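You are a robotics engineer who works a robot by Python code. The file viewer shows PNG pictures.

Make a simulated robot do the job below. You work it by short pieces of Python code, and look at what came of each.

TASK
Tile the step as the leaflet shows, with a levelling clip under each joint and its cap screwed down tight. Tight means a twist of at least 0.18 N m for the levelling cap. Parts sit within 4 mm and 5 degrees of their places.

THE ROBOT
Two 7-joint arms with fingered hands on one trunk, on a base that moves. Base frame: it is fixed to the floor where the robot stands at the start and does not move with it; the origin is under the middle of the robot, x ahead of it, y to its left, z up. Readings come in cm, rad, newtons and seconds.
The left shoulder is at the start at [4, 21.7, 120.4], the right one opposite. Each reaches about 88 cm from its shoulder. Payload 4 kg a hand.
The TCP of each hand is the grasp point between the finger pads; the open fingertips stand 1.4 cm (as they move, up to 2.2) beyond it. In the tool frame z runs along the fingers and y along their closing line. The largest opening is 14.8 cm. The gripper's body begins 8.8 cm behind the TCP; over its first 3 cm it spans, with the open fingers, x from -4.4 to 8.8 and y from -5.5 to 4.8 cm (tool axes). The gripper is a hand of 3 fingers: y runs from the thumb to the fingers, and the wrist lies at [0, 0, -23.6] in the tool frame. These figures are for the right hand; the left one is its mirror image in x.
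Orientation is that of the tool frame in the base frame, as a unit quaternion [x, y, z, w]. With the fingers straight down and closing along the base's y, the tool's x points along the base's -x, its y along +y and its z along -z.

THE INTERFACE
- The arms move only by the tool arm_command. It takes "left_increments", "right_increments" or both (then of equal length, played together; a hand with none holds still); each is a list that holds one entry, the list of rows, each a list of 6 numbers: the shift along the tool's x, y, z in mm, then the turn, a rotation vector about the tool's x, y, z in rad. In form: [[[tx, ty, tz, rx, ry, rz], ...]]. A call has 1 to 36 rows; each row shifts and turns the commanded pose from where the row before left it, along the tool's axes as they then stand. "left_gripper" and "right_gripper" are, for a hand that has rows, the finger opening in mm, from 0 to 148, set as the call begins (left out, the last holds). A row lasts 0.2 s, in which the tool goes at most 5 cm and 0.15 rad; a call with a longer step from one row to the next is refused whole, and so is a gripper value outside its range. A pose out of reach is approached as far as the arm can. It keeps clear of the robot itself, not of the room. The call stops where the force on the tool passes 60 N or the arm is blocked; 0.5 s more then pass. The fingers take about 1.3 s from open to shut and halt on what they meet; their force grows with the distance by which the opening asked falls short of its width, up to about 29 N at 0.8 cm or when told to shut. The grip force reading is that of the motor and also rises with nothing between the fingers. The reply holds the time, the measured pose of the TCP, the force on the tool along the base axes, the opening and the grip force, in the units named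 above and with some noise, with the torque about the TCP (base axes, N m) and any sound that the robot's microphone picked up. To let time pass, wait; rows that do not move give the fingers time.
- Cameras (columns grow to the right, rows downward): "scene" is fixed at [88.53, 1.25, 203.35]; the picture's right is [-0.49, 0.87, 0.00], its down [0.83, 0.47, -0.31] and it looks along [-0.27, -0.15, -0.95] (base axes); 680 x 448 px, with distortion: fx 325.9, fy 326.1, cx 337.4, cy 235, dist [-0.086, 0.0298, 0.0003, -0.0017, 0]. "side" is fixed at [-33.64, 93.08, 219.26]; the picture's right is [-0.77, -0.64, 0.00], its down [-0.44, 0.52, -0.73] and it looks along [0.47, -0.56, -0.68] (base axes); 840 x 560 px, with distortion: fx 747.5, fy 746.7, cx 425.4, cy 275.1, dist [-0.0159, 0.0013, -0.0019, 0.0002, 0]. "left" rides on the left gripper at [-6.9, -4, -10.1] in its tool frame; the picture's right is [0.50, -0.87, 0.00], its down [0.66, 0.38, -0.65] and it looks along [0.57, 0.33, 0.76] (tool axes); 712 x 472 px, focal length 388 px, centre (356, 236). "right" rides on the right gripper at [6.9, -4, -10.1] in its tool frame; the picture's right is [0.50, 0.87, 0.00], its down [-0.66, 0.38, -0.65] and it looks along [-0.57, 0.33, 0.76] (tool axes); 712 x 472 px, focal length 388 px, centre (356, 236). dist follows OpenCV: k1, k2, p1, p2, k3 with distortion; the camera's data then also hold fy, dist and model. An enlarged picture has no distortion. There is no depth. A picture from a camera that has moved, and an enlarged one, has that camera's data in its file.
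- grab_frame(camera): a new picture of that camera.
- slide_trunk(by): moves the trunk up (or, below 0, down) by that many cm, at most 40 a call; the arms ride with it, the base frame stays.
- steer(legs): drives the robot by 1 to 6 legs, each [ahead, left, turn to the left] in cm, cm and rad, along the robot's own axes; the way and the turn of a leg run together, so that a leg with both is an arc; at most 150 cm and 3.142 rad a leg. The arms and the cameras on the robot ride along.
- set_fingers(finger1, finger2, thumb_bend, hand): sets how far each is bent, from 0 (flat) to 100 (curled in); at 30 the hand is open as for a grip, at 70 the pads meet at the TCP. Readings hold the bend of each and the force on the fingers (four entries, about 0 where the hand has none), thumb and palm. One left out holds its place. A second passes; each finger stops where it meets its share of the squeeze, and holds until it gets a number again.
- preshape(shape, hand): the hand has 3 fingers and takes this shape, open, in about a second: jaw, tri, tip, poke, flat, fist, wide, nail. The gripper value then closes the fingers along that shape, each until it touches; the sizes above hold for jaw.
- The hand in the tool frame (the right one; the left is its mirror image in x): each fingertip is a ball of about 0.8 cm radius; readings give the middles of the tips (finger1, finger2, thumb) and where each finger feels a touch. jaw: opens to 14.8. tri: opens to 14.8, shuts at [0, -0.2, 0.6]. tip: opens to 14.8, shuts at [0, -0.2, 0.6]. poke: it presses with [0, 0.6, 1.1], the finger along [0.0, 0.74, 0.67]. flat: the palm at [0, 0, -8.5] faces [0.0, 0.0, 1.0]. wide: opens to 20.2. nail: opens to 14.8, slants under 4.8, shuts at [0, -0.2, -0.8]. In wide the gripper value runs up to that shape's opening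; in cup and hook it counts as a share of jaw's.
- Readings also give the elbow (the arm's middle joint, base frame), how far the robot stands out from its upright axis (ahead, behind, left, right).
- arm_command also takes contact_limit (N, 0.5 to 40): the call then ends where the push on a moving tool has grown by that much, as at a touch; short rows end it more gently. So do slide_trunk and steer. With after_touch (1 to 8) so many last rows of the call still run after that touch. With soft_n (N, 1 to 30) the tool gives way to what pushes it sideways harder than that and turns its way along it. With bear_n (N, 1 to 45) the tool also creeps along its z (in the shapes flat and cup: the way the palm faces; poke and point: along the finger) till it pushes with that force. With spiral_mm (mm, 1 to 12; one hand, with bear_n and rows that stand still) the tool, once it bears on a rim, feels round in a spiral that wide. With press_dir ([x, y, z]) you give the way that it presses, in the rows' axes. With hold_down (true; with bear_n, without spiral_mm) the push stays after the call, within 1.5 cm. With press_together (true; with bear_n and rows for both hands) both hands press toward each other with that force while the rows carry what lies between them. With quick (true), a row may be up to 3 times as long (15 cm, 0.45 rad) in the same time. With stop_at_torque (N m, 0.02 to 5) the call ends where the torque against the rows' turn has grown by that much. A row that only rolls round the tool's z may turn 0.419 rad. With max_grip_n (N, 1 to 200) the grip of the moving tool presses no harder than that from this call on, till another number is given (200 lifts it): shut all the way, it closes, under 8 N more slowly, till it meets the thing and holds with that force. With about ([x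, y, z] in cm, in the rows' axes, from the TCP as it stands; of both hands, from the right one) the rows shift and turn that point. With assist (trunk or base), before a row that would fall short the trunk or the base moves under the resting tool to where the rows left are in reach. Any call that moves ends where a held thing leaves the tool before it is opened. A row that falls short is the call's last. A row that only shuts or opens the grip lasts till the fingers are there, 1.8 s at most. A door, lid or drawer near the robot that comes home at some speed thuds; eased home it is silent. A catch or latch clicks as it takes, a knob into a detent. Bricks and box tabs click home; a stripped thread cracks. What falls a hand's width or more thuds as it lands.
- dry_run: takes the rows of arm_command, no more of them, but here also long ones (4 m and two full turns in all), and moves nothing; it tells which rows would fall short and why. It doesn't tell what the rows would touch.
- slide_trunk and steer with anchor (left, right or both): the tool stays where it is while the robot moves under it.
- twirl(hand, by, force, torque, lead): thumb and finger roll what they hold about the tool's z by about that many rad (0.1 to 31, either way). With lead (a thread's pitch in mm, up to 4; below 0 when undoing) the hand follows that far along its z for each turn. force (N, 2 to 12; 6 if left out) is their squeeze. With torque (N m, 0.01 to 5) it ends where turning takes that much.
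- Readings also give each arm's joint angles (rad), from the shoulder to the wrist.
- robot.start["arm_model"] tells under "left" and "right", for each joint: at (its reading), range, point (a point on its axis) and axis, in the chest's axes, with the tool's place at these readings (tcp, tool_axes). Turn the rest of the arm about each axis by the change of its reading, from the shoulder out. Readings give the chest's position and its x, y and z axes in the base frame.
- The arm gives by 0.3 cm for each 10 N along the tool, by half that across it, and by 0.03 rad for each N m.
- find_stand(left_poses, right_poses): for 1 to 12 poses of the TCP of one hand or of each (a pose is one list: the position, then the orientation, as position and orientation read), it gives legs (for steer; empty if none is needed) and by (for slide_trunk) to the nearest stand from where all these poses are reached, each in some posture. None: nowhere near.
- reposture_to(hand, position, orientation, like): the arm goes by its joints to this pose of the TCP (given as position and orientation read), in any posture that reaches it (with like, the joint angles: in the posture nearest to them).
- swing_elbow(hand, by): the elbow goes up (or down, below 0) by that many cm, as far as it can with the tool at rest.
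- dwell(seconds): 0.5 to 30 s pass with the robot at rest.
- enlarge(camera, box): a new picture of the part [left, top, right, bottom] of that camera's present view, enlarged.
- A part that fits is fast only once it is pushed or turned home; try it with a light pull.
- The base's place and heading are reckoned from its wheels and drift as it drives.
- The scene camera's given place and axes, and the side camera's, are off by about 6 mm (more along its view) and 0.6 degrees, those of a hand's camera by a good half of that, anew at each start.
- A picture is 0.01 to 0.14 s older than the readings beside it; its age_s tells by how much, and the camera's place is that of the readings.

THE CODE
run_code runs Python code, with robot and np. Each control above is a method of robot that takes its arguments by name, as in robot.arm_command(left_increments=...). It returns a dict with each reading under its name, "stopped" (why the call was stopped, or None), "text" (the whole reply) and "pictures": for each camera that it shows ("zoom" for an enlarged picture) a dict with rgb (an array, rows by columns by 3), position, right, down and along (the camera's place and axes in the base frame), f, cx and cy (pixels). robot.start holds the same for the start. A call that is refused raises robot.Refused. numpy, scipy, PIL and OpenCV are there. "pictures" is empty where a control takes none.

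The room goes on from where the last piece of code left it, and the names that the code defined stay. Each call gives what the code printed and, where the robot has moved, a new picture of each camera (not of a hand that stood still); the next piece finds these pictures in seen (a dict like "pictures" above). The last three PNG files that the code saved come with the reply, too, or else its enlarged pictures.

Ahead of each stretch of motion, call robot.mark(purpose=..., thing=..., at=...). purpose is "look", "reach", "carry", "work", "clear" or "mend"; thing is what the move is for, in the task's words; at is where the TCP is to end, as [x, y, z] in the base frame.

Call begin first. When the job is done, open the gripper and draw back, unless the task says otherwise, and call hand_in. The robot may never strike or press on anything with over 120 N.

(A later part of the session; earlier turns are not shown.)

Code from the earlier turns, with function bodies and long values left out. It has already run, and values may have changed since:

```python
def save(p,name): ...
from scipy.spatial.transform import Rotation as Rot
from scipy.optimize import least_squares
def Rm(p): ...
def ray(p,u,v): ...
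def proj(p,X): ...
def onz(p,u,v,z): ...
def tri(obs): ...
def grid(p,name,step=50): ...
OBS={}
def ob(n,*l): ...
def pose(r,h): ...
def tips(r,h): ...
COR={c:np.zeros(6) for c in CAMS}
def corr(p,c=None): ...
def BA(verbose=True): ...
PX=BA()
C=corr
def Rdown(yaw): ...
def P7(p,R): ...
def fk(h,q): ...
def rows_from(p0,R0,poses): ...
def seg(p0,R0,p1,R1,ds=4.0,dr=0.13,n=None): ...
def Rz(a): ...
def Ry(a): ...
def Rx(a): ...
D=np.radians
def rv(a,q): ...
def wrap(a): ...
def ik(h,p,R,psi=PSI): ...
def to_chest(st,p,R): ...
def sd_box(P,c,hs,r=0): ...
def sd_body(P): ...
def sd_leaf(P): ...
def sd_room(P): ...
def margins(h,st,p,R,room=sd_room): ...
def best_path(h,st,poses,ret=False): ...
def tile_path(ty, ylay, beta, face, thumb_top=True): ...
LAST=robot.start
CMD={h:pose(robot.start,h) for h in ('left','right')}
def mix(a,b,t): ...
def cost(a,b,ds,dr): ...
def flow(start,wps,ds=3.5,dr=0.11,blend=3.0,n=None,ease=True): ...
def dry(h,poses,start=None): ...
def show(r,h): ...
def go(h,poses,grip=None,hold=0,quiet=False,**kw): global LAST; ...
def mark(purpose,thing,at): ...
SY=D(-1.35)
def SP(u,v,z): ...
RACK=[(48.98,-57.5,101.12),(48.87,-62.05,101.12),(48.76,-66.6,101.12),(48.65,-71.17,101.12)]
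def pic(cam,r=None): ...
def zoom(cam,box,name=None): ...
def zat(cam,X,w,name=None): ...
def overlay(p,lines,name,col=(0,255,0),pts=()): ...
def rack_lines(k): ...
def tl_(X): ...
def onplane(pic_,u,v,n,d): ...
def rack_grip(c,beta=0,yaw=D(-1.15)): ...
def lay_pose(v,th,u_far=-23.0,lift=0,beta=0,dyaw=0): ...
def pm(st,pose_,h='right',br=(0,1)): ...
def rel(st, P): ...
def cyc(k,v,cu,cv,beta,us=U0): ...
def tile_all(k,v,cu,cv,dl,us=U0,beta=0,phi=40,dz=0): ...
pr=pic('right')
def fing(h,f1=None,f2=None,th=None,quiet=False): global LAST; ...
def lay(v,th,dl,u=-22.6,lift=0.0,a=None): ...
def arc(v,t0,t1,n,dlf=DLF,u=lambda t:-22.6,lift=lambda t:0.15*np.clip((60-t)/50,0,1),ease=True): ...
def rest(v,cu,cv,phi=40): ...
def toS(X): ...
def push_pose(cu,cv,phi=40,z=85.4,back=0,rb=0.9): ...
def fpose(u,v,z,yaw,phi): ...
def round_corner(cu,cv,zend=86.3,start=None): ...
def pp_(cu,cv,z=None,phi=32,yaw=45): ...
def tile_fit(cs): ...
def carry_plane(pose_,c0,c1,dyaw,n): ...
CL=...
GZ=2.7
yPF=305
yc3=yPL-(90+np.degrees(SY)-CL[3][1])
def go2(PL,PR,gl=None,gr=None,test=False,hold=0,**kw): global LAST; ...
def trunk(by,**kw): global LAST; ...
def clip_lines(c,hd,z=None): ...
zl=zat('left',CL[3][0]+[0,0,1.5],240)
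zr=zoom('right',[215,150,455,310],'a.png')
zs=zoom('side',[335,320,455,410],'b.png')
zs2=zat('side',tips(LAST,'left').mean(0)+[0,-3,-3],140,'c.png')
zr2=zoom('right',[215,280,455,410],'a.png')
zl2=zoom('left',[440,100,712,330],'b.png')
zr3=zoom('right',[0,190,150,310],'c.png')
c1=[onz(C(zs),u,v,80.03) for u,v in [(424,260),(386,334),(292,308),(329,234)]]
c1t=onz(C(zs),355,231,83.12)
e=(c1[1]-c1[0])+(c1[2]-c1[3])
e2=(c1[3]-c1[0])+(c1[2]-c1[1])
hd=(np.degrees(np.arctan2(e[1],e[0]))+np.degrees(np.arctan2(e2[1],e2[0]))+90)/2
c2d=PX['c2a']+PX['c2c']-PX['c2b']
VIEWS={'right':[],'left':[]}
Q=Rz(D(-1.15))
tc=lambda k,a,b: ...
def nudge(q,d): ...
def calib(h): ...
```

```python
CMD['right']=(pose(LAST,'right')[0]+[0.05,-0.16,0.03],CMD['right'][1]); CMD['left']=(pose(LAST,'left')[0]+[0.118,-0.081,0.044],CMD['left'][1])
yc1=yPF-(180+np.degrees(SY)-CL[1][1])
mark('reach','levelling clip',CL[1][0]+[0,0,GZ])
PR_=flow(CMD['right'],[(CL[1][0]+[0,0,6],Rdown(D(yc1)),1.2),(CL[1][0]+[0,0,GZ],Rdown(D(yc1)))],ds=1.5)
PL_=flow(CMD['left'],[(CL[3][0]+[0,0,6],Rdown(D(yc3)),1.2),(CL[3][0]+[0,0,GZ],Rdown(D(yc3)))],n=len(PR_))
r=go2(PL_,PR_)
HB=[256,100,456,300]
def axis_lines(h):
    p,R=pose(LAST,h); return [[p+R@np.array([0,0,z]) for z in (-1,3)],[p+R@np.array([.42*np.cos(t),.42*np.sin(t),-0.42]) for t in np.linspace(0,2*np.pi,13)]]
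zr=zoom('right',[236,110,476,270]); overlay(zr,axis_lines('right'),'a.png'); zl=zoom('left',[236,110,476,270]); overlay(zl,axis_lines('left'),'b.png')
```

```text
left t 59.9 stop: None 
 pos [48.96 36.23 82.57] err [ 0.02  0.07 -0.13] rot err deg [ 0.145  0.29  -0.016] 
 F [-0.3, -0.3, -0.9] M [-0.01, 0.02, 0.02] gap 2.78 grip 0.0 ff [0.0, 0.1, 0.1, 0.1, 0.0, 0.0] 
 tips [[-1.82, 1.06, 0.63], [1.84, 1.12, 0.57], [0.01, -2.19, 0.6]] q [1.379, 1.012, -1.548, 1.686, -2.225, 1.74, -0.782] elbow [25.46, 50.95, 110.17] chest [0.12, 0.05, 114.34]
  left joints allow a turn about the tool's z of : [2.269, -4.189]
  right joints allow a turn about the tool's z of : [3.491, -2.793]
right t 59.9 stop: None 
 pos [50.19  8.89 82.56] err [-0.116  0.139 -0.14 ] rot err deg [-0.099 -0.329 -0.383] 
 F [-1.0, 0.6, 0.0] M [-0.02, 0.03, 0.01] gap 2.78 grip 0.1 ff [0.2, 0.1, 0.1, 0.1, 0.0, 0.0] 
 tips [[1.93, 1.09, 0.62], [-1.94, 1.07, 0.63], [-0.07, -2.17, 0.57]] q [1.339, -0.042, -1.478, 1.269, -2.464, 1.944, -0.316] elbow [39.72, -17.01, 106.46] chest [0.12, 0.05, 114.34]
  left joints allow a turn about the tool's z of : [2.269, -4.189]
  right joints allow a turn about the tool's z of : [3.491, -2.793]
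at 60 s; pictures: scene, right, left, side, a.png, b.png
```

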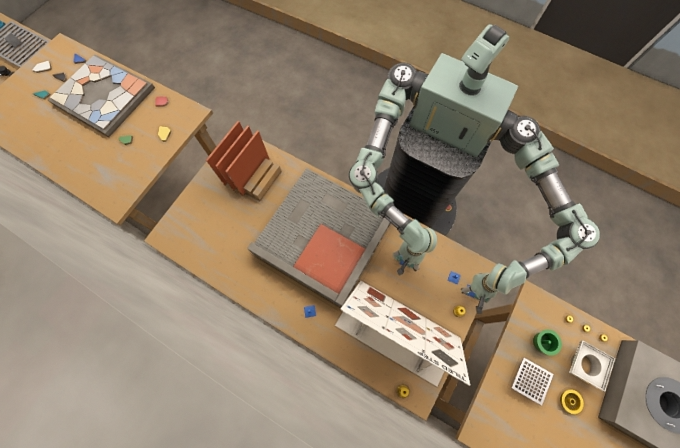

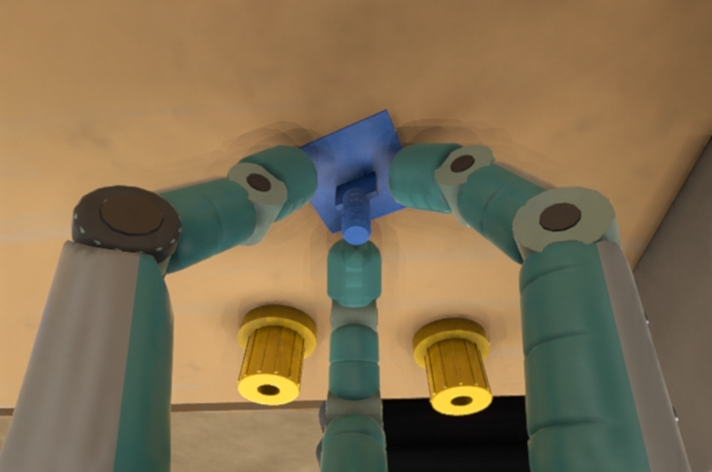

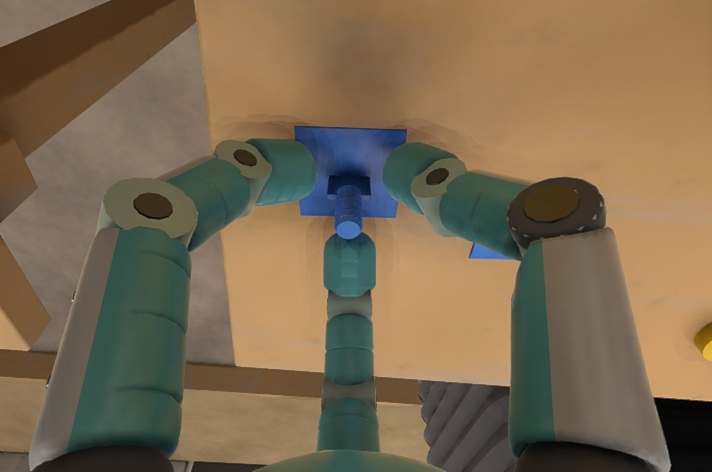

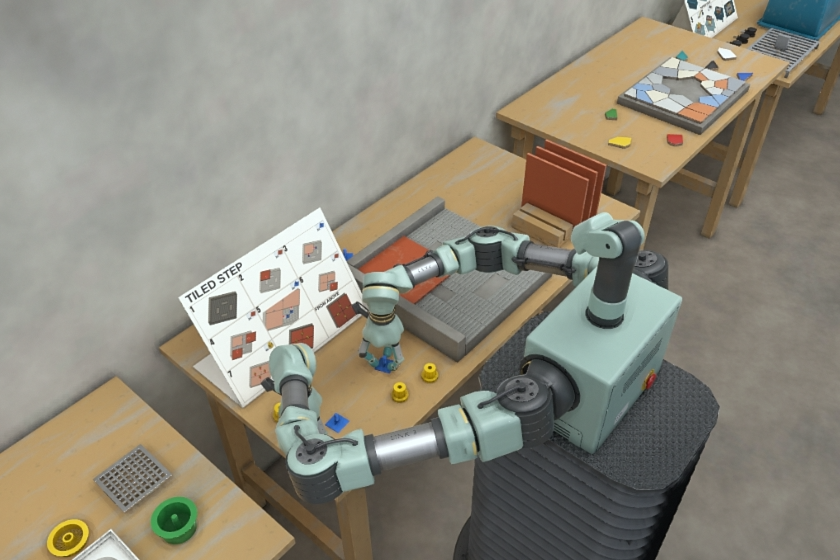

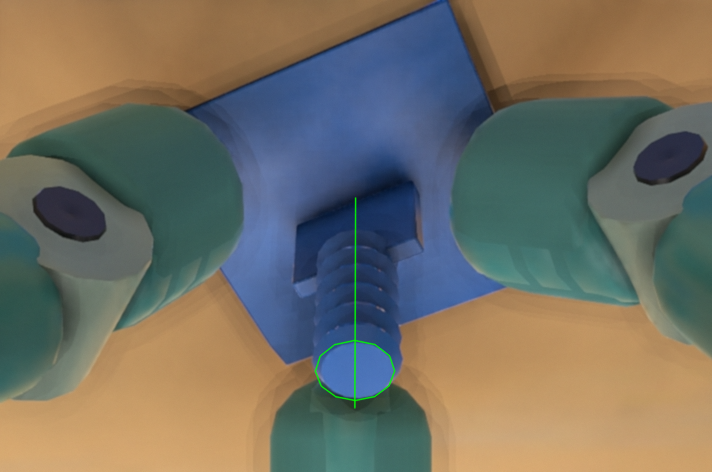

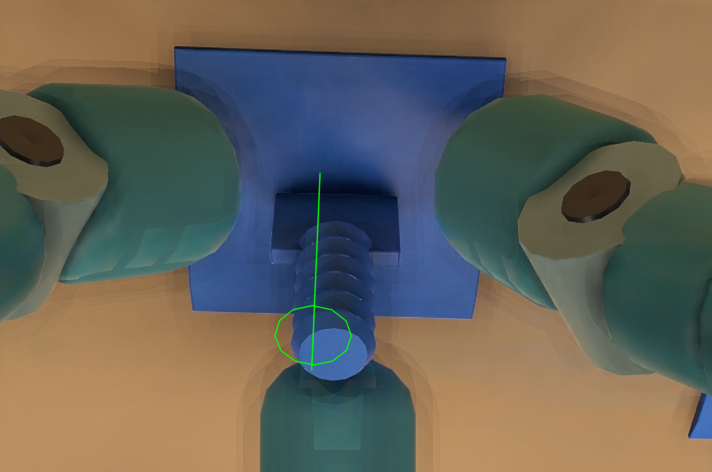

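```python
s_=np.sin(np.radians(40.9)); c_=np.cos(np.radians(40.9))
MOUNT={'right':dict(position=np.array([6.9,-3.985,-10.1]),right=np.array([.5,.866,0]),down=np.array([-.866*c_,.5*c_,-s_]),along=np.array([-.866*s_,.5*s_,c_])),
       'left':dict(position=np.array([-6.9,-3.985,-10.1]),right=np.array([.5,-.866,0]),down=np.array([.866*c_,.5*c_,-s_]),along=np.array([.866*s_,.5*s_,c_]))}
def tcam(p,pose_=None,c=None):
    q=dict(p); q.update(MOUNT[p['cam']]); q=corr(q,c)
    if pose_ is not None:
        for k in('right','down','along'): q[k]=pose_[1]@q[k]
        q['position']=pose_[0]+pose_[1]@q['position']
    return q
def campose(p):
    M=MOUNT[p['cam']]; R=Rm(p).T@Rm(M); return np.array(p['position'])-R@M['position'],R
for h,z in (('right',zr),('left',zl)):
    print(h,campose(z)[0],pose(LAST,h)[0],campose(LAST['pictures'][h]|{'cam':h})[0], np.degrees(Rot.from_matrix(campose(z)[1]@pose(LAST,h)[1].T).as_rotvec()))
    print(' axis px',proj(tcam(z),[[0,0,-0.42],[0,0,2.6]]),'tips px',proj(tcam(z),LAST[h+'_fingertips']))
print('right stem top in tool',onz(tcam(zr),357,371,-0.5),'left',onz(tcam(zl),333,354,-0.5))
```

```text
Traceback (most recent call last):
  File "code54", line 14, in <module>
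    print(h,campose(z)[0],pose(LAST,h)[0],campose(LAST['pictures'][h]|{'cam':h})[0], np.degrees(Rot.from_matrix(campose(z)[1]@pose(LAST,h)[1].T).as_rotvec()))
                                                  ~~~~~~~~~~~~~~~~^^^
KeyError: 'right'
at 60 s; pictures: none, as the robot has not moved
```

```python
for h,z in (('right',zr),('left',zl)):
    print(h,campose(z)[0],pose(LAST,h)[0],campose(pic(h))[0], np.degrees(Rot.from_matrix(campose(z)[1]@pose(LAST,h)[1].T).as_rotvec()))
    print(' axis px',proj(tcam(z),[[0,0,-0.42],[0,0,2.6]]),'tips px',proj(tcam(z),LAST[h+'_fingertips']))
print('right stem top in tool',onz(tcam(zr),357,371,-0.5),'left',onz(tcam(zl),333,354,-0.5))
```

```text
right [50.221  8.905 82.386] [50.19  8.89 82.56] [50.221  8.905 82.386] [ 0.035 -0.13  -0.04 ]
 axis px [[352.972 358.04 ]
 [353.55  204.312]] tips px [[530.263 214.614]
 [351.049 438.065]
 [174.802 226.808]]
left [48.883 36.065 82.468] [48.96 36.23 82.57] [48.883 36.065 82.468] [-0.03  -0.147 -0.016]
 axis px [[326.979 336.359]
 [331.149 190.305]] tips px [[164.291 204.573]
 [326.886 416.188]
 [497.392 203.473]]
right stem top in tool [-0.078  0.094 -0.5  ] left [ 0.197  0.037 -0.5  ]
at 60 s; pictures: none, as the robot has not moved
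```

```python
r=go2([CMD['left']],[CMD['right']],gl=0,gr=0,hold=1,max_grip_n=8)
zr=zoom('right',[236,100,476,260],'a.png'); zl=zoom('left',[236,100,476,260],'b.png')
```

```text
left t 61.7 stop: None 
 pos [48.97 36.21 82.58] err [ 0.03  0.05 -0.12] rot err deg [ 0.145  0.29  -0.016] 
 F [0.1, 0.0, 0.7] M [-0.01, -0.02, 0.02] gap 0.6 grip 8.2 ff [7.1, 7.8, 0.1, 0.0, 6.4, 0.0] 
 tips [[-0.83, 0.51, 0.64], [0.87, 0.47, 0.61], [-0.01, -0.96, 0.47]] q [1.379, 1.012, -1.548, 1.686, -2.225, 1.74, -0.782] elbow [25.46, 50.95, 110.17] chest [0.1, 0.04, 114.34]
  left_mean force : [0.1, 0.05, 0.33]
  left_touch : [[-0.33, 0.25, 0.61], [0.46, 0.21, 0.66], [0.11, -0.52, 0.66]]
  right_mean force : [0.04, -0.35, 1.1]
  right_touch : [[0.51, 0.28, 1.11], [-0.61, 0.21, 0.6], [-0.18, -0.49, 0.6]]
  left joints allow a turn about the tool's z of : [2.269, -4.189]
  right joints allow a turn about the tool's z of : [3.491, -2.793]
right t 61.7 stop: None 
 pos [50.25  8.92 82.53] err [-0.056  0.169 -0.17 ] rot err deg [-0.022 -0.472 -0.383] 
 F [-0.4, -1.1, 2.6] M [-0.08, -0.03, 0.01] gap 0.68 grip 8.0 ff [9.5, 6.4, 0.1, 0.0, 6.2, 0.0] 
 tips [[0.53, 0.42, 0.44], [-1.06, 0.63, 0.52], [-0.04, -1.08, 0.64]] q [1.34, -0.042, -1.478, 1.269, -2.464, 1.946, -0.316] elbow [39.51, -17.24, 106.36] chest [0.1, 0.04, 114.34]
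  left_mean force : [0.1, 0.05, 0.33]
  left_touch : [[-0.33, 0.25, 0.61], [0.46, 0.21, 0.66], [0.11, -0.52, 0.66]]
  right_mean force : [0.04, -0.35, 1.1]
  right_touch : [[0.51, 0.28, 1.11], [-0.61, 0.21, 0.6], [-0.18, -0.49, 0.6]]
  left joints allow a turn about the tool's z of : [2.269, -4.189]
  right joints allow a turn about the tool's z of : [3.491, -2.793]
at 62 s; pictures: scene, right, left, side, a.png, b.png
```

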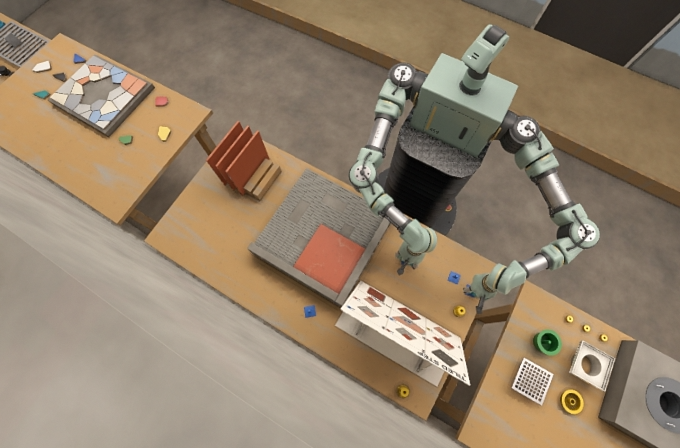

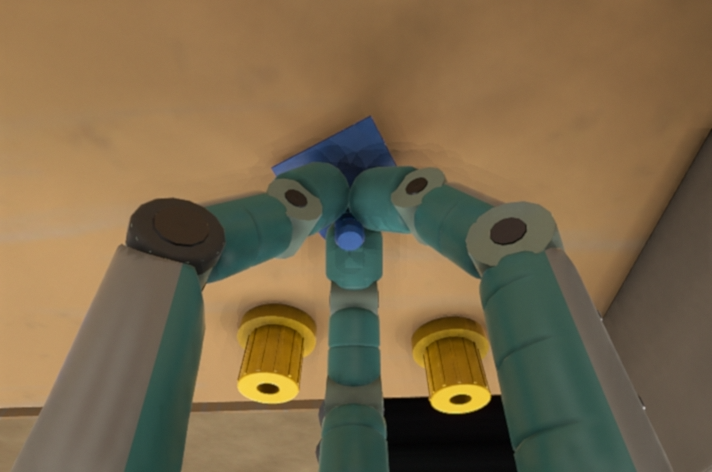

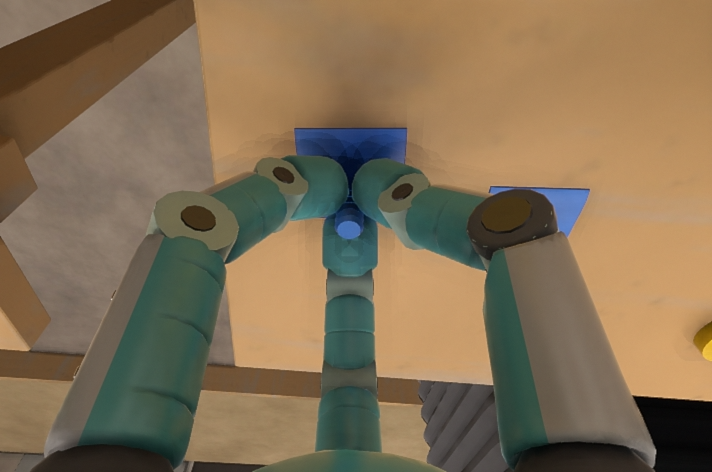

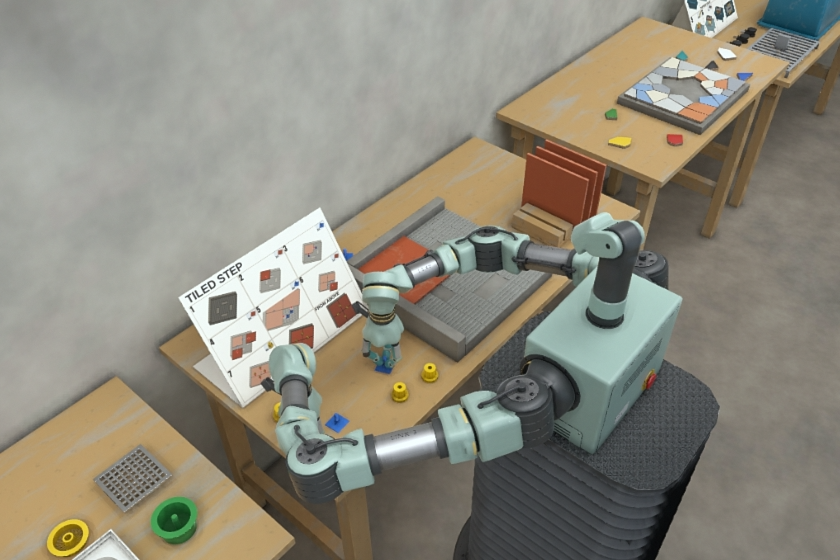

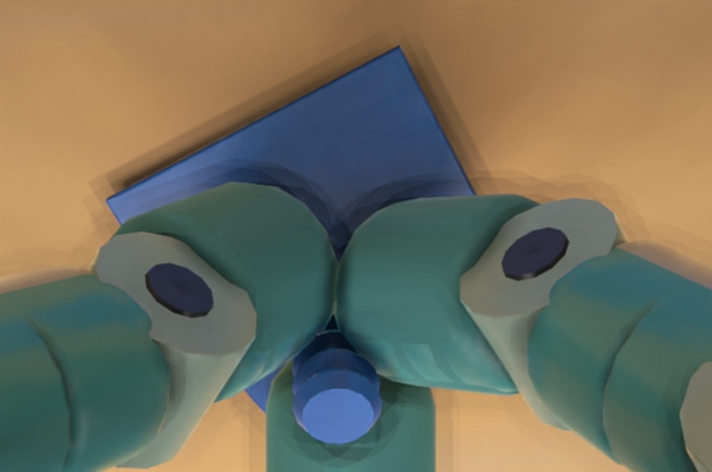

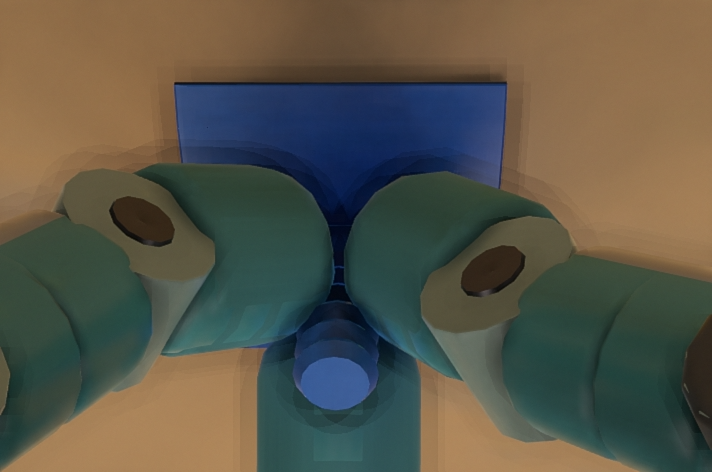

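```python
CLP={'a':(-1.98,-1.98),'b':(1.98,-1.98),'c':(1.98,1.98),'d':(-1.98,1.98)}   # x along the web
def fit_clip(q,pts,lines,top,x0,prior=0.15):
    # q camera; pts: {corner:(u,v)}; lines: [(c0,c1,u,v)]; x0: (centre, heading); z of the clip = 'up'
    c0,R0=x0
    def model(x): return c0+x[:3],Rot.from_rotvec(x[3:]).as_matrix()@R0
    def f(x):
        c,R=model(x); P=lambda k: proj(q,c+R@np.array([*CLP[k],0.05])); r=[]
        for k,uv in pts.items(): r+=list(P(k)-uv)
        for k0,k1,u,v in lines:
            A,B=P(k0),P(k1); d=(B-A)/np.linalg.norm(B-A); r.append(d[0]*(v-A[1])-d[1]*(u-A[0]))
        if top is not None: r+=list(proj(q,c+R@np.array([0,0,3.12]))-top)
        return np.r_[np.array(r)/1.5,x[3:5]/prior,x[2]/0.5]
    s=least_squares(f,np.zeros(6)); c,R=model(s.x); return c,R,np.abs(s.fun[:-3]).max()*1.5
def report(c,R,e): print('foot centre',c,'heading',round(float(np.degrees(np.arctan2(R[1,0],R[0,0]))),1),'tilt',np.degrees(R[:2,2]),'top',c+3.12*R[:,2],'res',round(float(e),1))
hp={'right':(np.array([50.25,8.85,82.55]),CMD['right'][1]),'left':(np.array([48.94,36.17,82.55]),CMD['left'][1])}
q=tcam(zr,hp['right']); x0=(CL[1][0],Rz(D(CL[1][1])))
print({k:proj(q,x0[0]+x0[1]@np.array([*CLP[k],0])) for k in CLP})
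fr=fit_clip(q,{'a':(399,46),'b':(106,200)},[('a','d',473,195),('b','c',121,224),('b','c',256,400)],(337,415),x0); report(*fr)
q=tcam(zl,hp['left']); x0=(CL[3][0],Rz(D(CL[3][1])))
print({k:proj(q,x0[0]+x0[1]@np.array([*CLP[k],0])) for k in CLP})
fl=fit_clip(q,{'a':(506,83),'b':(175,83)},[('a','d',501,185),('b','c',182,163)],(335,383),x0); report(*fl)
```

```text
{'a': array([452.037,  31.516]), 'b': array([144.379, 160.613]), 'c': array([289.378, 389.574]), 'd': array([558.94 , 296.689])}
foot centre [50.154  9.196 80.178] heading 113.6 tilt [ 0.389 -3.15 ] top [50.175  9.025 83.293] res 2.7
{'a': array([499.203,  83.953]), 'b': array([167.642,  76.044]), 'c': array([190.569, 338.433]), 'd': array([469.173, 343.95 ])}
foot centre [48.998 36.013 80.044] heading 97.7 tilt [-2.314  1.079] top [48.872 36.071 83.161] res 2.0
at 62 s; pictures: none, as the robot has not moved
```

```python
def inhand(hpose,f): return hpose[1].T@(f[0]-hpose[0]),hpose[1].T@f[1]
HOLD={'right':inhand(hp['right'],fr),'left':inhand(hp['left'],fl)}
PATCH={k:toS(np.mean([PX[f'{k}_{c}'] for c in('nr','nl','fr','fl')],0))[:2] for k in('PN','PF','PL','PR')}; print(PATCH,HOLD)
def clip_pose(h,u,v,z,hd,Rcur=None):
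    # vertical hand such that the held clip's foot centre is at (u,v,z) with its web along step heading hd
    c,Rc=HOLD[h]; R=Rcur if Rcur is not None else CMD[h][1]; R=Rdown(np.arctan2(R[1,1],R[0,1])); w=(R@Rc)[:,0]
    d=wrap(SY+D(hd)-np.arctan2(w[1],w[0])); R=Rz(d)@R; return SP(u,v,z)-R@c,R
CMD['right']=(hp['right'][0],CMD['right'][1]); CMD['left']=(hp['left'][0],CMD['left'][1])
T=clip_pose('right',PATCH['PF'][0],-22.45,85.1,180); p,R=CMD['right']
mark('carry','levelling clip',T[0]+[0,2.4,-0.9])
P=flow(CMD['right'],[(p+[0,-1,9.3],mix((p,R),T,0.1)[1],5),(T[0]+[0,1.5,4.0],T[1],3),T],ds=3.2,dr=0.12); print(len(P),dry('right',P))
for pp,RR in P: print(toS(pp))
r=go('right',P)
zr=zoom('right',[206,50,506,250],'a.png'); zs=zat('side',T[0],120,'b.png'); zc=zat('scene',T[0],70,'c.png')
```

```text
{'PN': array([-30.396, -20.104]), 'PF': array([-10.146, -20.059]), 'PL': array([-20.29 ,  -9.958]), 'PR': array([-20.298, -30.195])} {'right': (array([-0.271, -0.236,  2.372]), array([[-0.837, -0.545,  0.036],
       [-0.544,  0.838,  0.042],
       [-0.053,  0.016, -0.998]])), 'left': (array([ 0.048, -0.16 ,  2.506]), array([[-0.487,  0.873,  0.021],
       [ 0.873,  0.486,  0.039],
       [ 0.024,  0.037, -0.999]]))}
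17 every row is in reach
[-25.392  15.069  84.288]
[-25.377  14.713  87.446]
[-24.994  13.552  90.318]
[-23.922  10.977  91.693]
[-22.646   8.073  91.784]
[-21.364   5.164  91.753]
[-20.081   2.256  91.721]
[-18.798  -0.652  91.69 ]
[-17.516  -3.561  91.659]
[-16.233  -6.469  91.628]
[-14.951  -9.377  91.597]
[-13.668 -12.286  91.565]
[-12.386 -15.194  91.534]
[-11.103 -18.103  91.503]
[ -9.99  -20.903  90.698]
[ -9.8   -22.054  88.663]
[ -9.79  -22.5    87.472]
right t 66.1 stop: None 
 pos [ 64.86 -29.3   87.33] err [-0.103 -0.037 -0.142] rot err deg [ 0.125 -0.441 -0.441] 
 F [1.0, 0.0, 0.0] M [-0.02, 0.01, 0.01] gap 0.58 grip 5.8 ff [1.8, 5.5, 0.0, 0.0, 5.4, 0.0] 
 tips [[0.54, 0.38, 0.4], [-0.96, 0.63, 0.6], [0.08, -0.97, 0.53]] q [1.536, 0.499, -1.655, 0.866, -2.077, 1.763, -2.295] elbow [37.42, -36.5, 113.55] chest [0.23, 0.02, 115.02]
  left_touch : [[-0.32, 0.18, 0.54], [0.43, 0.25, 0.63], [0.1, -0.51, 0.52]]
  right_touch : [[0.38, 0.33, 0.82], [-0.56, 0.21, 0.6], [-0.1, -0.47, 0.64]]
  right joints allow a turn about the tool's z of : [5.585, -0.698]
at 66 s; pictures: scene, right, side, a.png, b.png, c.png
```

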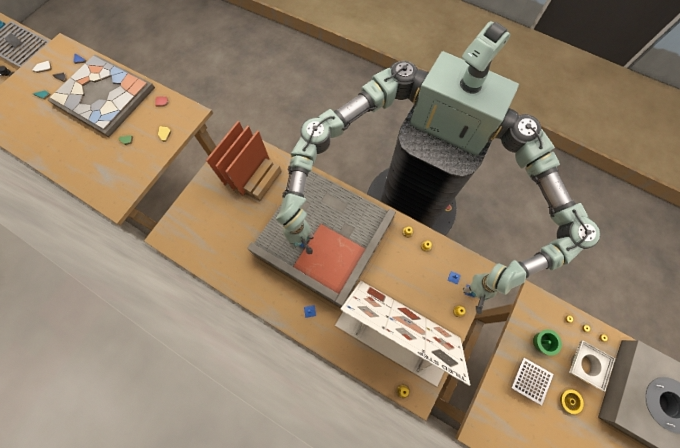

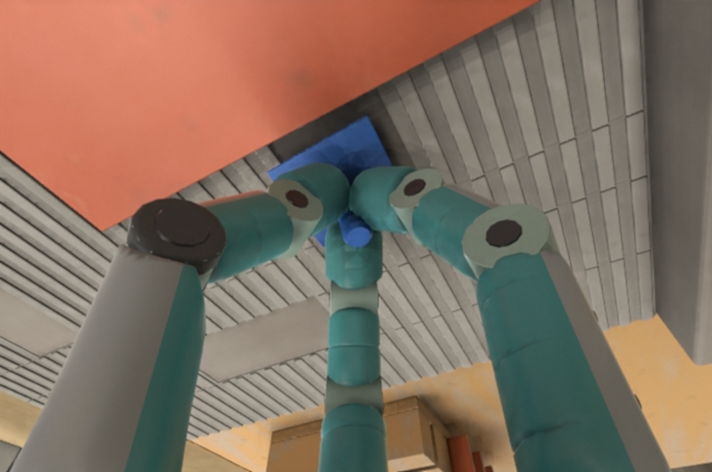

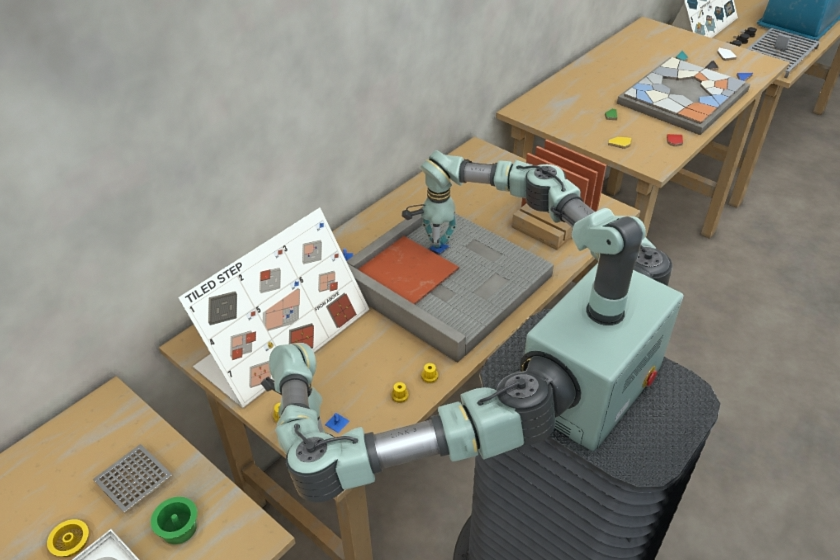

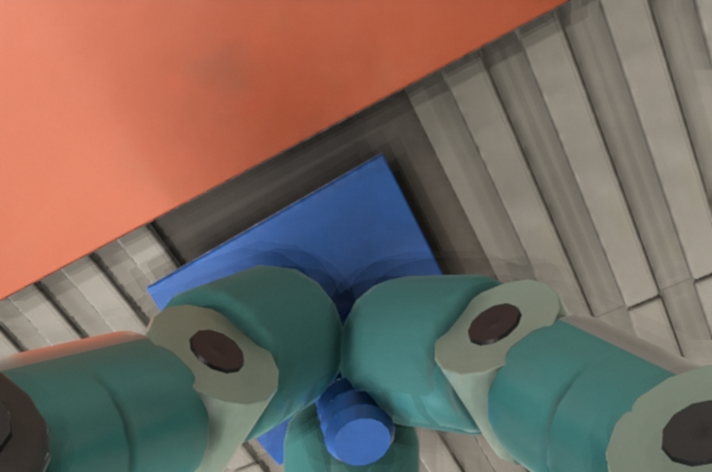

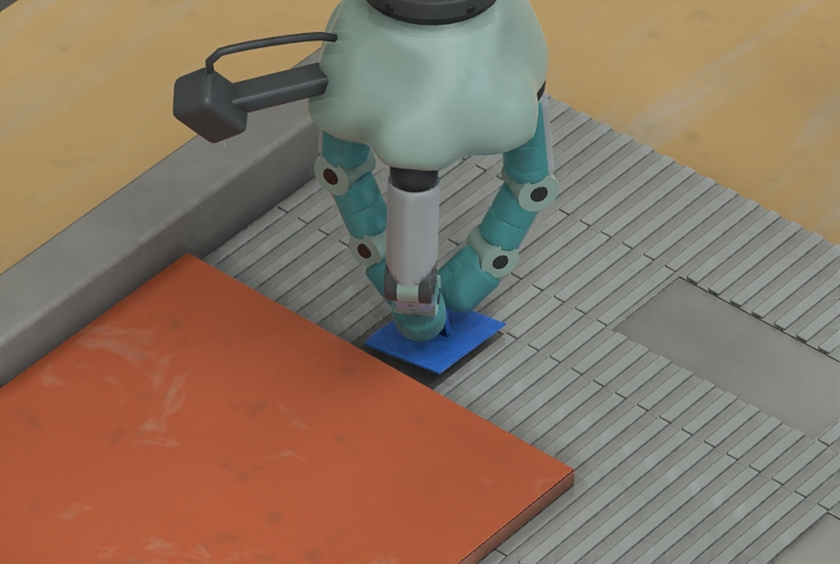

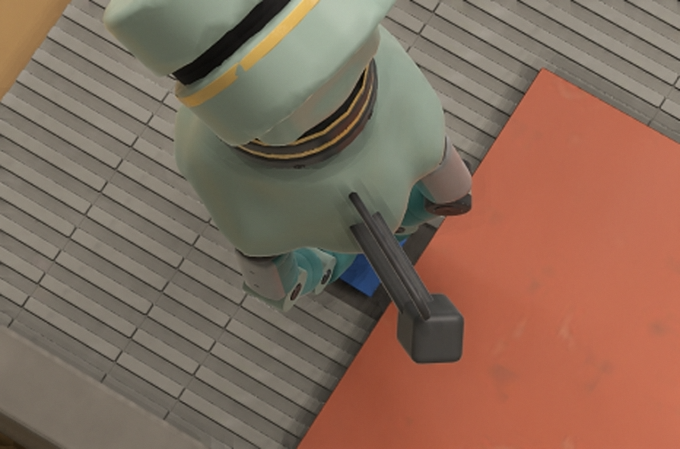

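```python
hp_=campose(zr); q=tcam(zr,hp_)
print('patch near side',[toS(onz(q,u,v,84.38)) for u,v in [(153,222),(183,262)]],'far side',[toS(onz(q,u,v,84.38)) for u,v in [(407,92),(490,262)]])
print('tile edge',[toS(onz(q,u,v,85.17)) for u,v in [(0,300),(566,2)]])
pf=pic('right'); qf=tcam(pf,hp_); print('tile corner',toS(onz(qf,104,231,85.17)),'kerb foot',toS(onz(qf,652,314,84.38)),toS(onz(qf,641,20,84.38)))
x0=(SP(-10.15,-22.45,85.0),Rz(SY+np.pi))
f_=fit_clip(q,{'a':(383,153),'b':(147,287)},[('a','d',442,274),('b','c',162,311),('b','c',268,448)],(362,442),x0,prior=0.5); report(*f_); print(toS(f_[0]),[toS(f_[0]+f_[1]@np.array([*CLP[k],0])) for k in CLP])
for a_,b_ in [((383,153),(365,343)),((147,287),(439,373)),((282,464),(505,323))]:
    X,e=tri([(q,*a_),(C(zs),*b_)]); print(toS(X),e)
print('side: tile corner',toS(onz(C(zs),574,469,85.17)),'patch near side',toS(onz(C(zs),433,386,84.38)),toS(onz(C(zs),503,333,84.38)))
```

```text
patch near side [array([-12.113, -20.016,  84.38 ]), array([-12.104, -20.802,  84.38 ])] far side [array([ -7.826, -20.044,  84.38 ]), array([ -7.82 , -23.066,  84.38 ])]
tile edge [array([-14.588, -19.721,  85.17 ]), array([ -5.535, -19.688,  85.17 ])]
tile corner [-19.895 -19.764  85.17 ] kerb foot [ -0.111 -37.462  84.38 ] [ -0.069 -21.843  84.38 ]
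foot centre [ 64.281 -29.217  84.976] heading 177.3 tilt [10.212 -3.083] top [ 64.837 -29.385  88.042] res 1.7
[-10.473 -22.47   84.976] [array([ -8.464, -20.537,  84.707]), array([-12.358, -20.448,  85.423]), array([-12.481, -24.402,  85.246]), array([ -8.587, -24.491,  84.53 ])]
[ -8.509 -20.647  84.633] [0.07, 0.07]
[-12.421 -20.569  85.337] [0.06, 0.06]
[-12.457 -24.58   85.32 ] [0.05, 0.05]
side: tile corner [-19.83  -19.884  85.17 ] patch near side [-12.036 -20.738  84.38 ] [-12.078 -24.978  84.38 ]
at 66 s; pictures: none, as the robot has not moved
```

```python
p,R=CMD['right']; R2=Rz(D(1.2))@R
P=[(p+[0.2,0,-0.1],R2)]+[(p+[0.2,0,-z],R2) for z in np.arange(0.3,1.21,0.15)]
r=go('right',P,contact_limit=3)
zr=zoom('right',[206,50,506,250],'a.png'); zs=zat('side',T[0],120,'b.png')
```

```text
right t 67.8 stop: stopped in row 6 (right hand): the force on the tool changed by as much as was asked; the commanded pose now lies on the row's line, as far along as the tool got 
 pos [ 65.02 -29.24  87.04] err [-0.143  0.023  0.768] rot err deg [ 0.065 -0.22  -0.225] 
 F [0.1, -0.2, 1.7] M [0.01, -0.02, 0.04] gap 0.6 grip 8.0 ff [4.3, 7.4, 0.1, 0.0, 8.0, 0.1] 
 tips [[0.56, 0.3, 0.46], [-0.97, 0.45, 0.56], [0.08, -0.97, 0.53]] q [1.531, 0.487, -1.66, 0.843, -2.07, 1.758, -2.328] elbow [37.44, -36.35, 113.34] chest [0.21, 0.03, 115.02]
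  left_touch : [[-0.23, 0.28, 0.6], [0.54, 0.18, 0.63], [0.04, -0.48, 0.65]]
  right_touch : [[0.42, 0.18, 1.2], [-0.55, 0.16, 0.63], [-0.27, -0.5, 0.53]]
  right joints allow a turn about the tool's z of : [5.585, -0.698]
  stopped in row 6 (right hand) : the force on the tool changed by as much as was asked; the commanded pose now lies on the row's line, as far along as the tool got
at 68 s; pictures: scene, right, side, a.png, b.png
```

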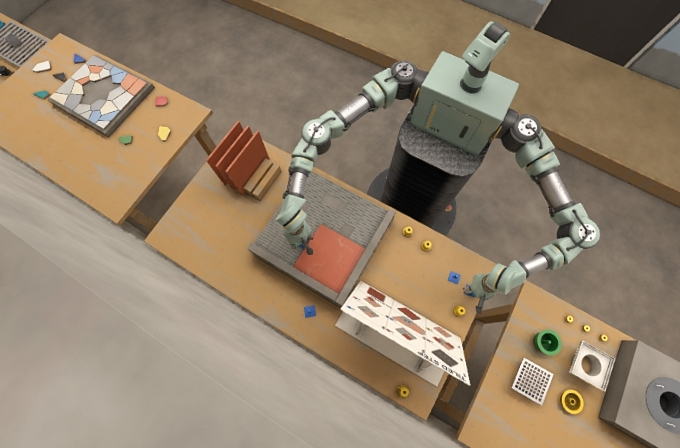

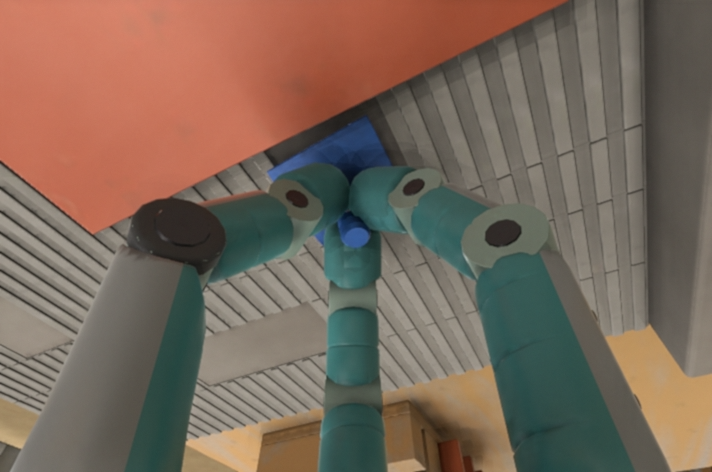

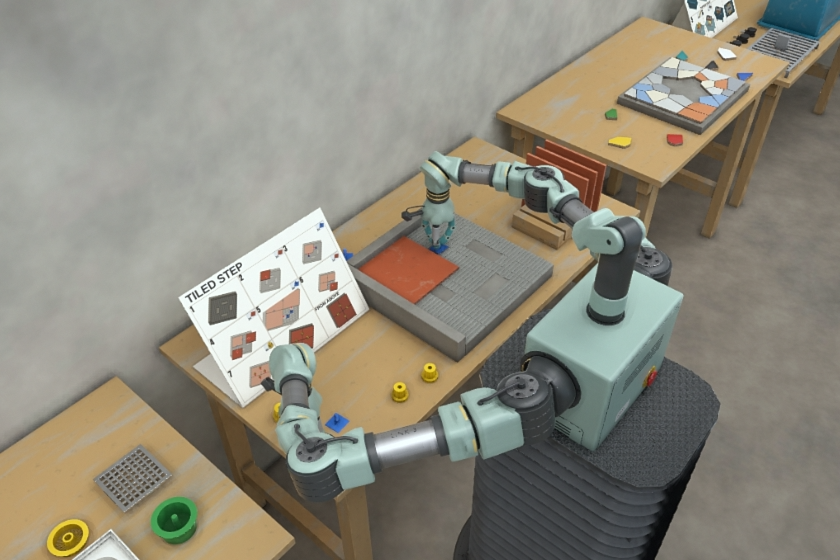

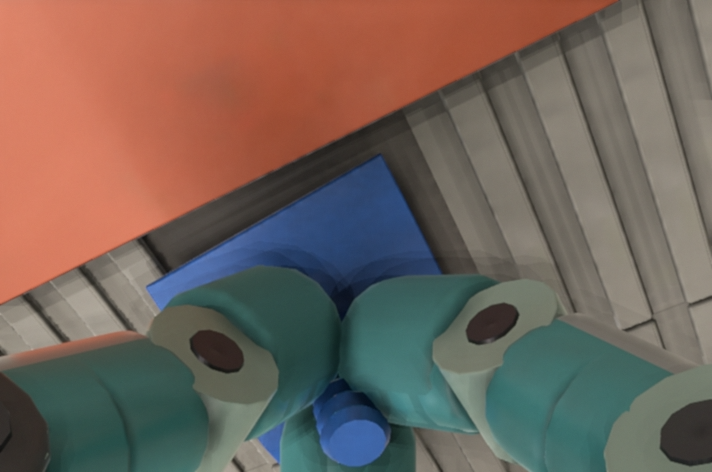

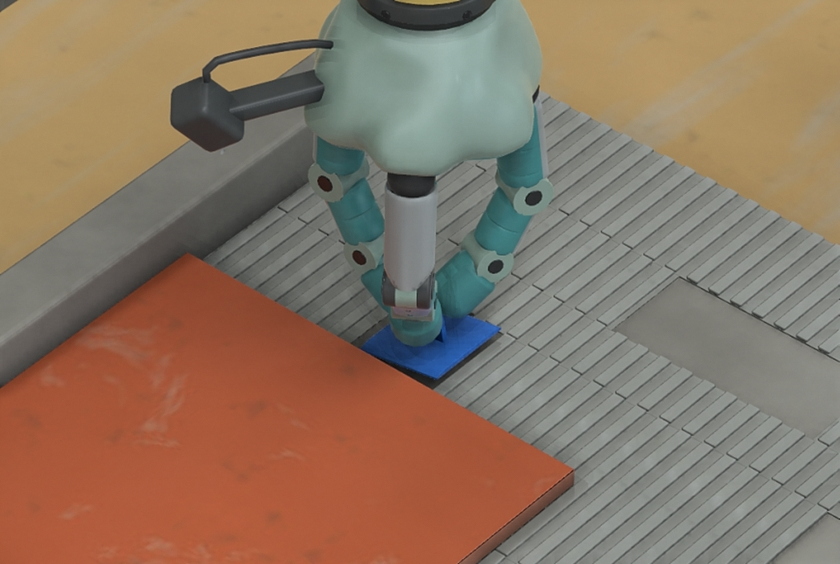

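```python
hp_=campose(zr); q=tcam(zr,hp_); print(hp_[0],toS(hp_[0]))
ns=[toS(onz(q,u,v,84.38)) for u,v in [(143,237),(166,271)]]; fs=[toS(onz(q,u,v,84.38)) for u,v in [(403,111),(483,270)]]; print(ns,fs)
print('tile edge',[toS(onz(q,u,v,85.17)) for u,v in [(0,304),(618,2)]])
f_=fit_clip(q,{'a':(381,154),'b':(146,286)},[('a','d',441,274),('b','c',162,311),('b','c',268,450)],(358,442),x0,prior=0.5); report(*f_); print(toS(f_[0]),[toS(f_[0]+f_[1]@np.array([*CLP[k],0])) for k in CLP])
for a_,b_ in [((381,154),(361,349)),((146,286),(434,378)),((281,466),(500,328))]:
    X,e=tri([(q,*a_),(C(zs),*b_)]); print(toS(X),e)
```

```text
[ 64.817 -29.256  87.015] [ -9.936 -22.497  87.015]
[array([-12.228, -20.017,  84.38 ]), array([-12.249, -20.658,  84.38 ])] [array([ -7.937, -20.027,  84.38 ]), array([ -7.86 , -22.838,  84.38 ])]
tile edge [array([-14.397, -19.689,  85.17 ]), array([ -5.006, -19.689,  85.17 ])]
foot centre [ 64.32  -29.173  84.62 ] heading 178.5 tilt [ 9.853 -2.257] top [ 64.857 -29.296  87.691] res 1.7
[-10.434 -22.425  84.62 ] [array([ -8.467, -20.451,  84.345]), array([-12.368, -20.441,  85.031]), array([-12.401, -24.399,  84.895]), array([ -8.501, -24.408,  84.209])]
[ -8.483 -20.468  84.44 ] [0.05, 0.05]
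[-12.313 -20.441  85.133] [0.02, 0.02]
[-12.32  -24.474  85.091] [0.01, 0.01]
at 68 s; pictures: none, as the robot has not moved
```

```python
mark('mend','levelling clip',CMD['right'][0])
p,R=CMD['right']
r=go('right',[(p+[0.42,0,0.03],R)],quiet=True)
r=go('right',[(p+[0.3,0,0.03],R),(p+[-0.08,0,0.0],R)],grip=17)
zr=zoom('right',[206,50,506,250],'a.png'); zs=zat('side',T[0],120,'b.png')
```

```text
right t 69.4 stop: None 
 pos [ 65.   -29.27  87.08] err [ 0.06 -0.03  0.04] rot err deg [0. 0. 0.] 
 F [0.2, 0.3, 0.4] M [0.0, 0.01, -0.01] gap 1.68 grip 0.3 ff [0.0, 0.0, 0.0, 0.0, 0.0, 0.1] 
 tips [[1.12, 0.58, 0.48], [-1.4, 0.79, 0.59], [-0.02, -1.52, 0.55]] q [1.531, 0.49, -1.66, 0.848, -2.07, 1.756, -2.323] elbow [37.84, -36.08, 113.56] chest [0.23, 0.03, 115.02]
  left_touch : [[-0.3, 0.31, 0.62], [0.55, 0.17, 0.65], [0.14, -0.55, 0.62]]
  right joints allow a turn about the tool's z of : [5.585, -0.698]
at 69 s; pictures: scene, right, side, a.png, b.png
```

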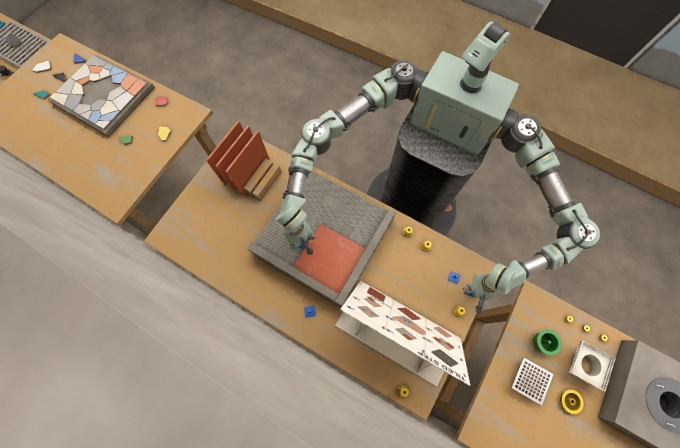

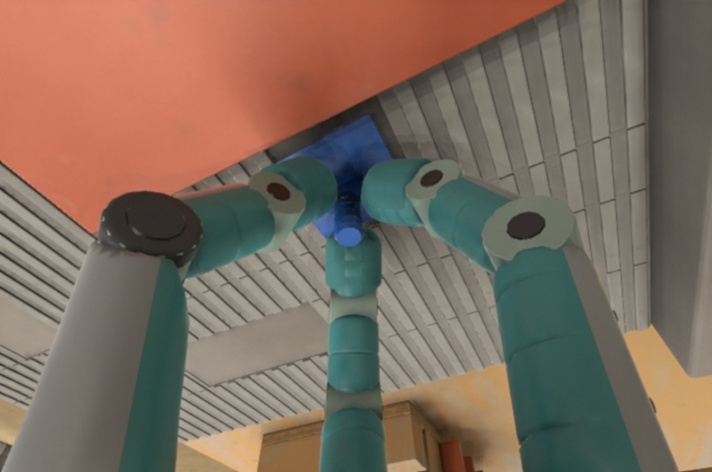

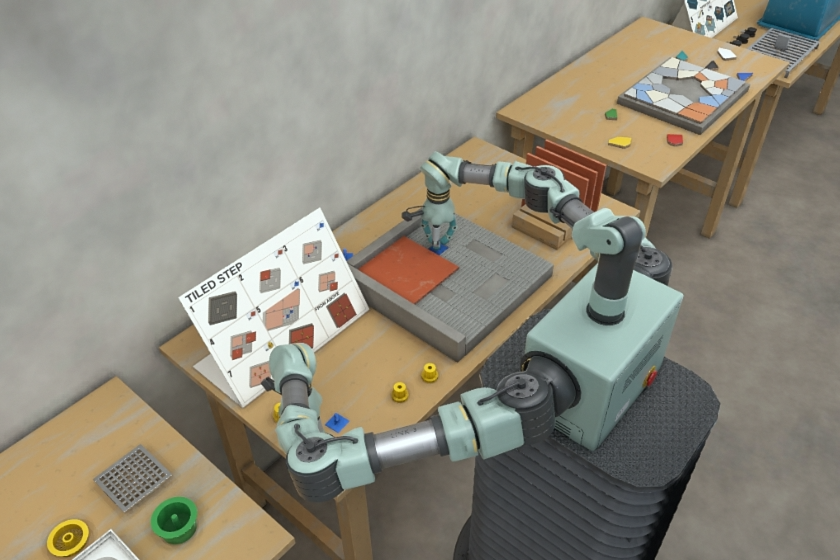

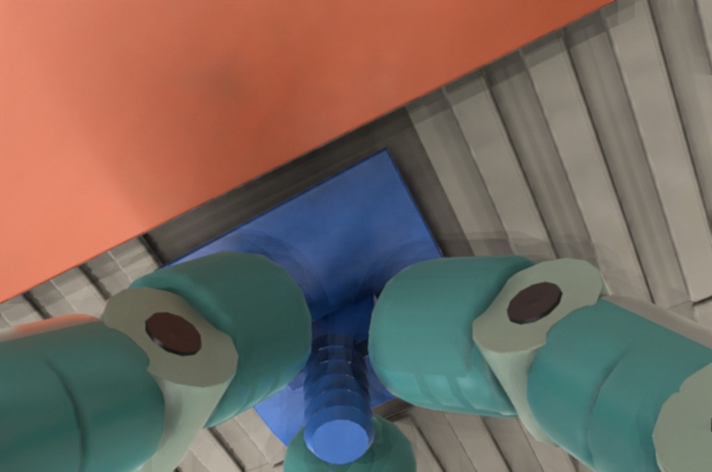

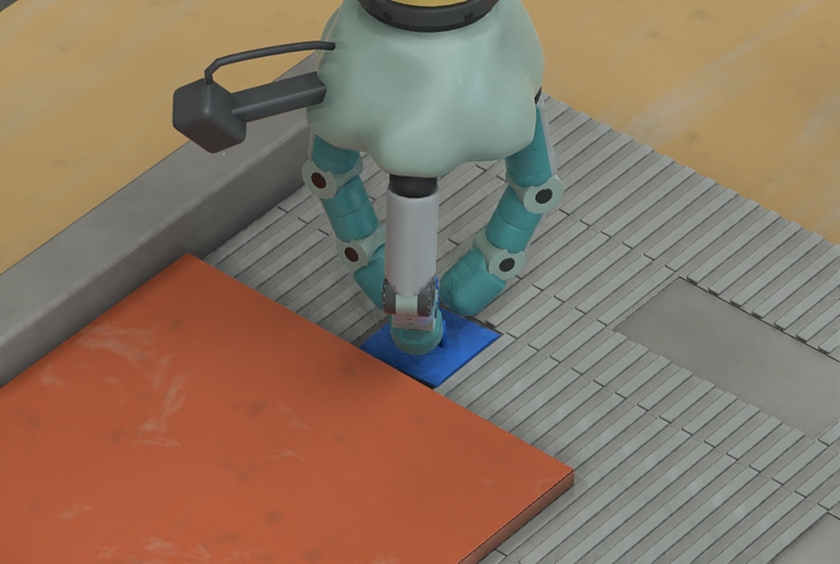

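```python
hp_=campose(zr); q=tcam(zr,hp_); print(hp_[0],toS(hp_[0]))
ns=[toS(onz(q,u,v,84.38)) for u,v in [(143,234),(163,265)]]; fs=[toS(onz(q,u,v,84.38)) for u,v in [(406,107),(478,250)]]; print(ns,fs)
f_=fit_clip(q,{'a':(387,150)},[('a','d',443,256),('a','b',165,266),('b','c',256,409),('b','c',283,445),('c','d',380,403)],(339,441),x0,prior=0.5); report(*f_); print(toS(f_[0]),[toS(f_[0]+f_[1]@np.array([*CLP[k],0])) for k in CLP])
z5=zoom('right',[250,130,330,190],'a.png'); z6=zoom('right',[280,200,400,270],'b.png'); z7=zat('side',SP(-10,-22.5,84.4),40,'c.png')
```

```text
[ 64.937 -29.219  86.996] [ -9.817 -22.456  86.996]
[array([-12.079, -19.932,  84.38 ]), array([-12.109, -20.505,  84.38 ])] [array([ -7.762, -19.944,  84.38 ]), array([ -7.683, -22.424,  84.38 ])]
foot centre [ 64.585 -29.085  84.548] heading 179.7 tilt [ 3.157 -1.139] top [ 64.757 -29.147  87.662] res 0.7
[-10.171 -22.331  84.548] [array([ -8.228, -20.316,  84.477]), array([-12.181, -20.387,  84.696]), array([-12.115, -24.346,  84.618]), array([ -8.162, -24.275,  84.4  ])]
at 69 s; pictures: a.png, b.png, c.png
```

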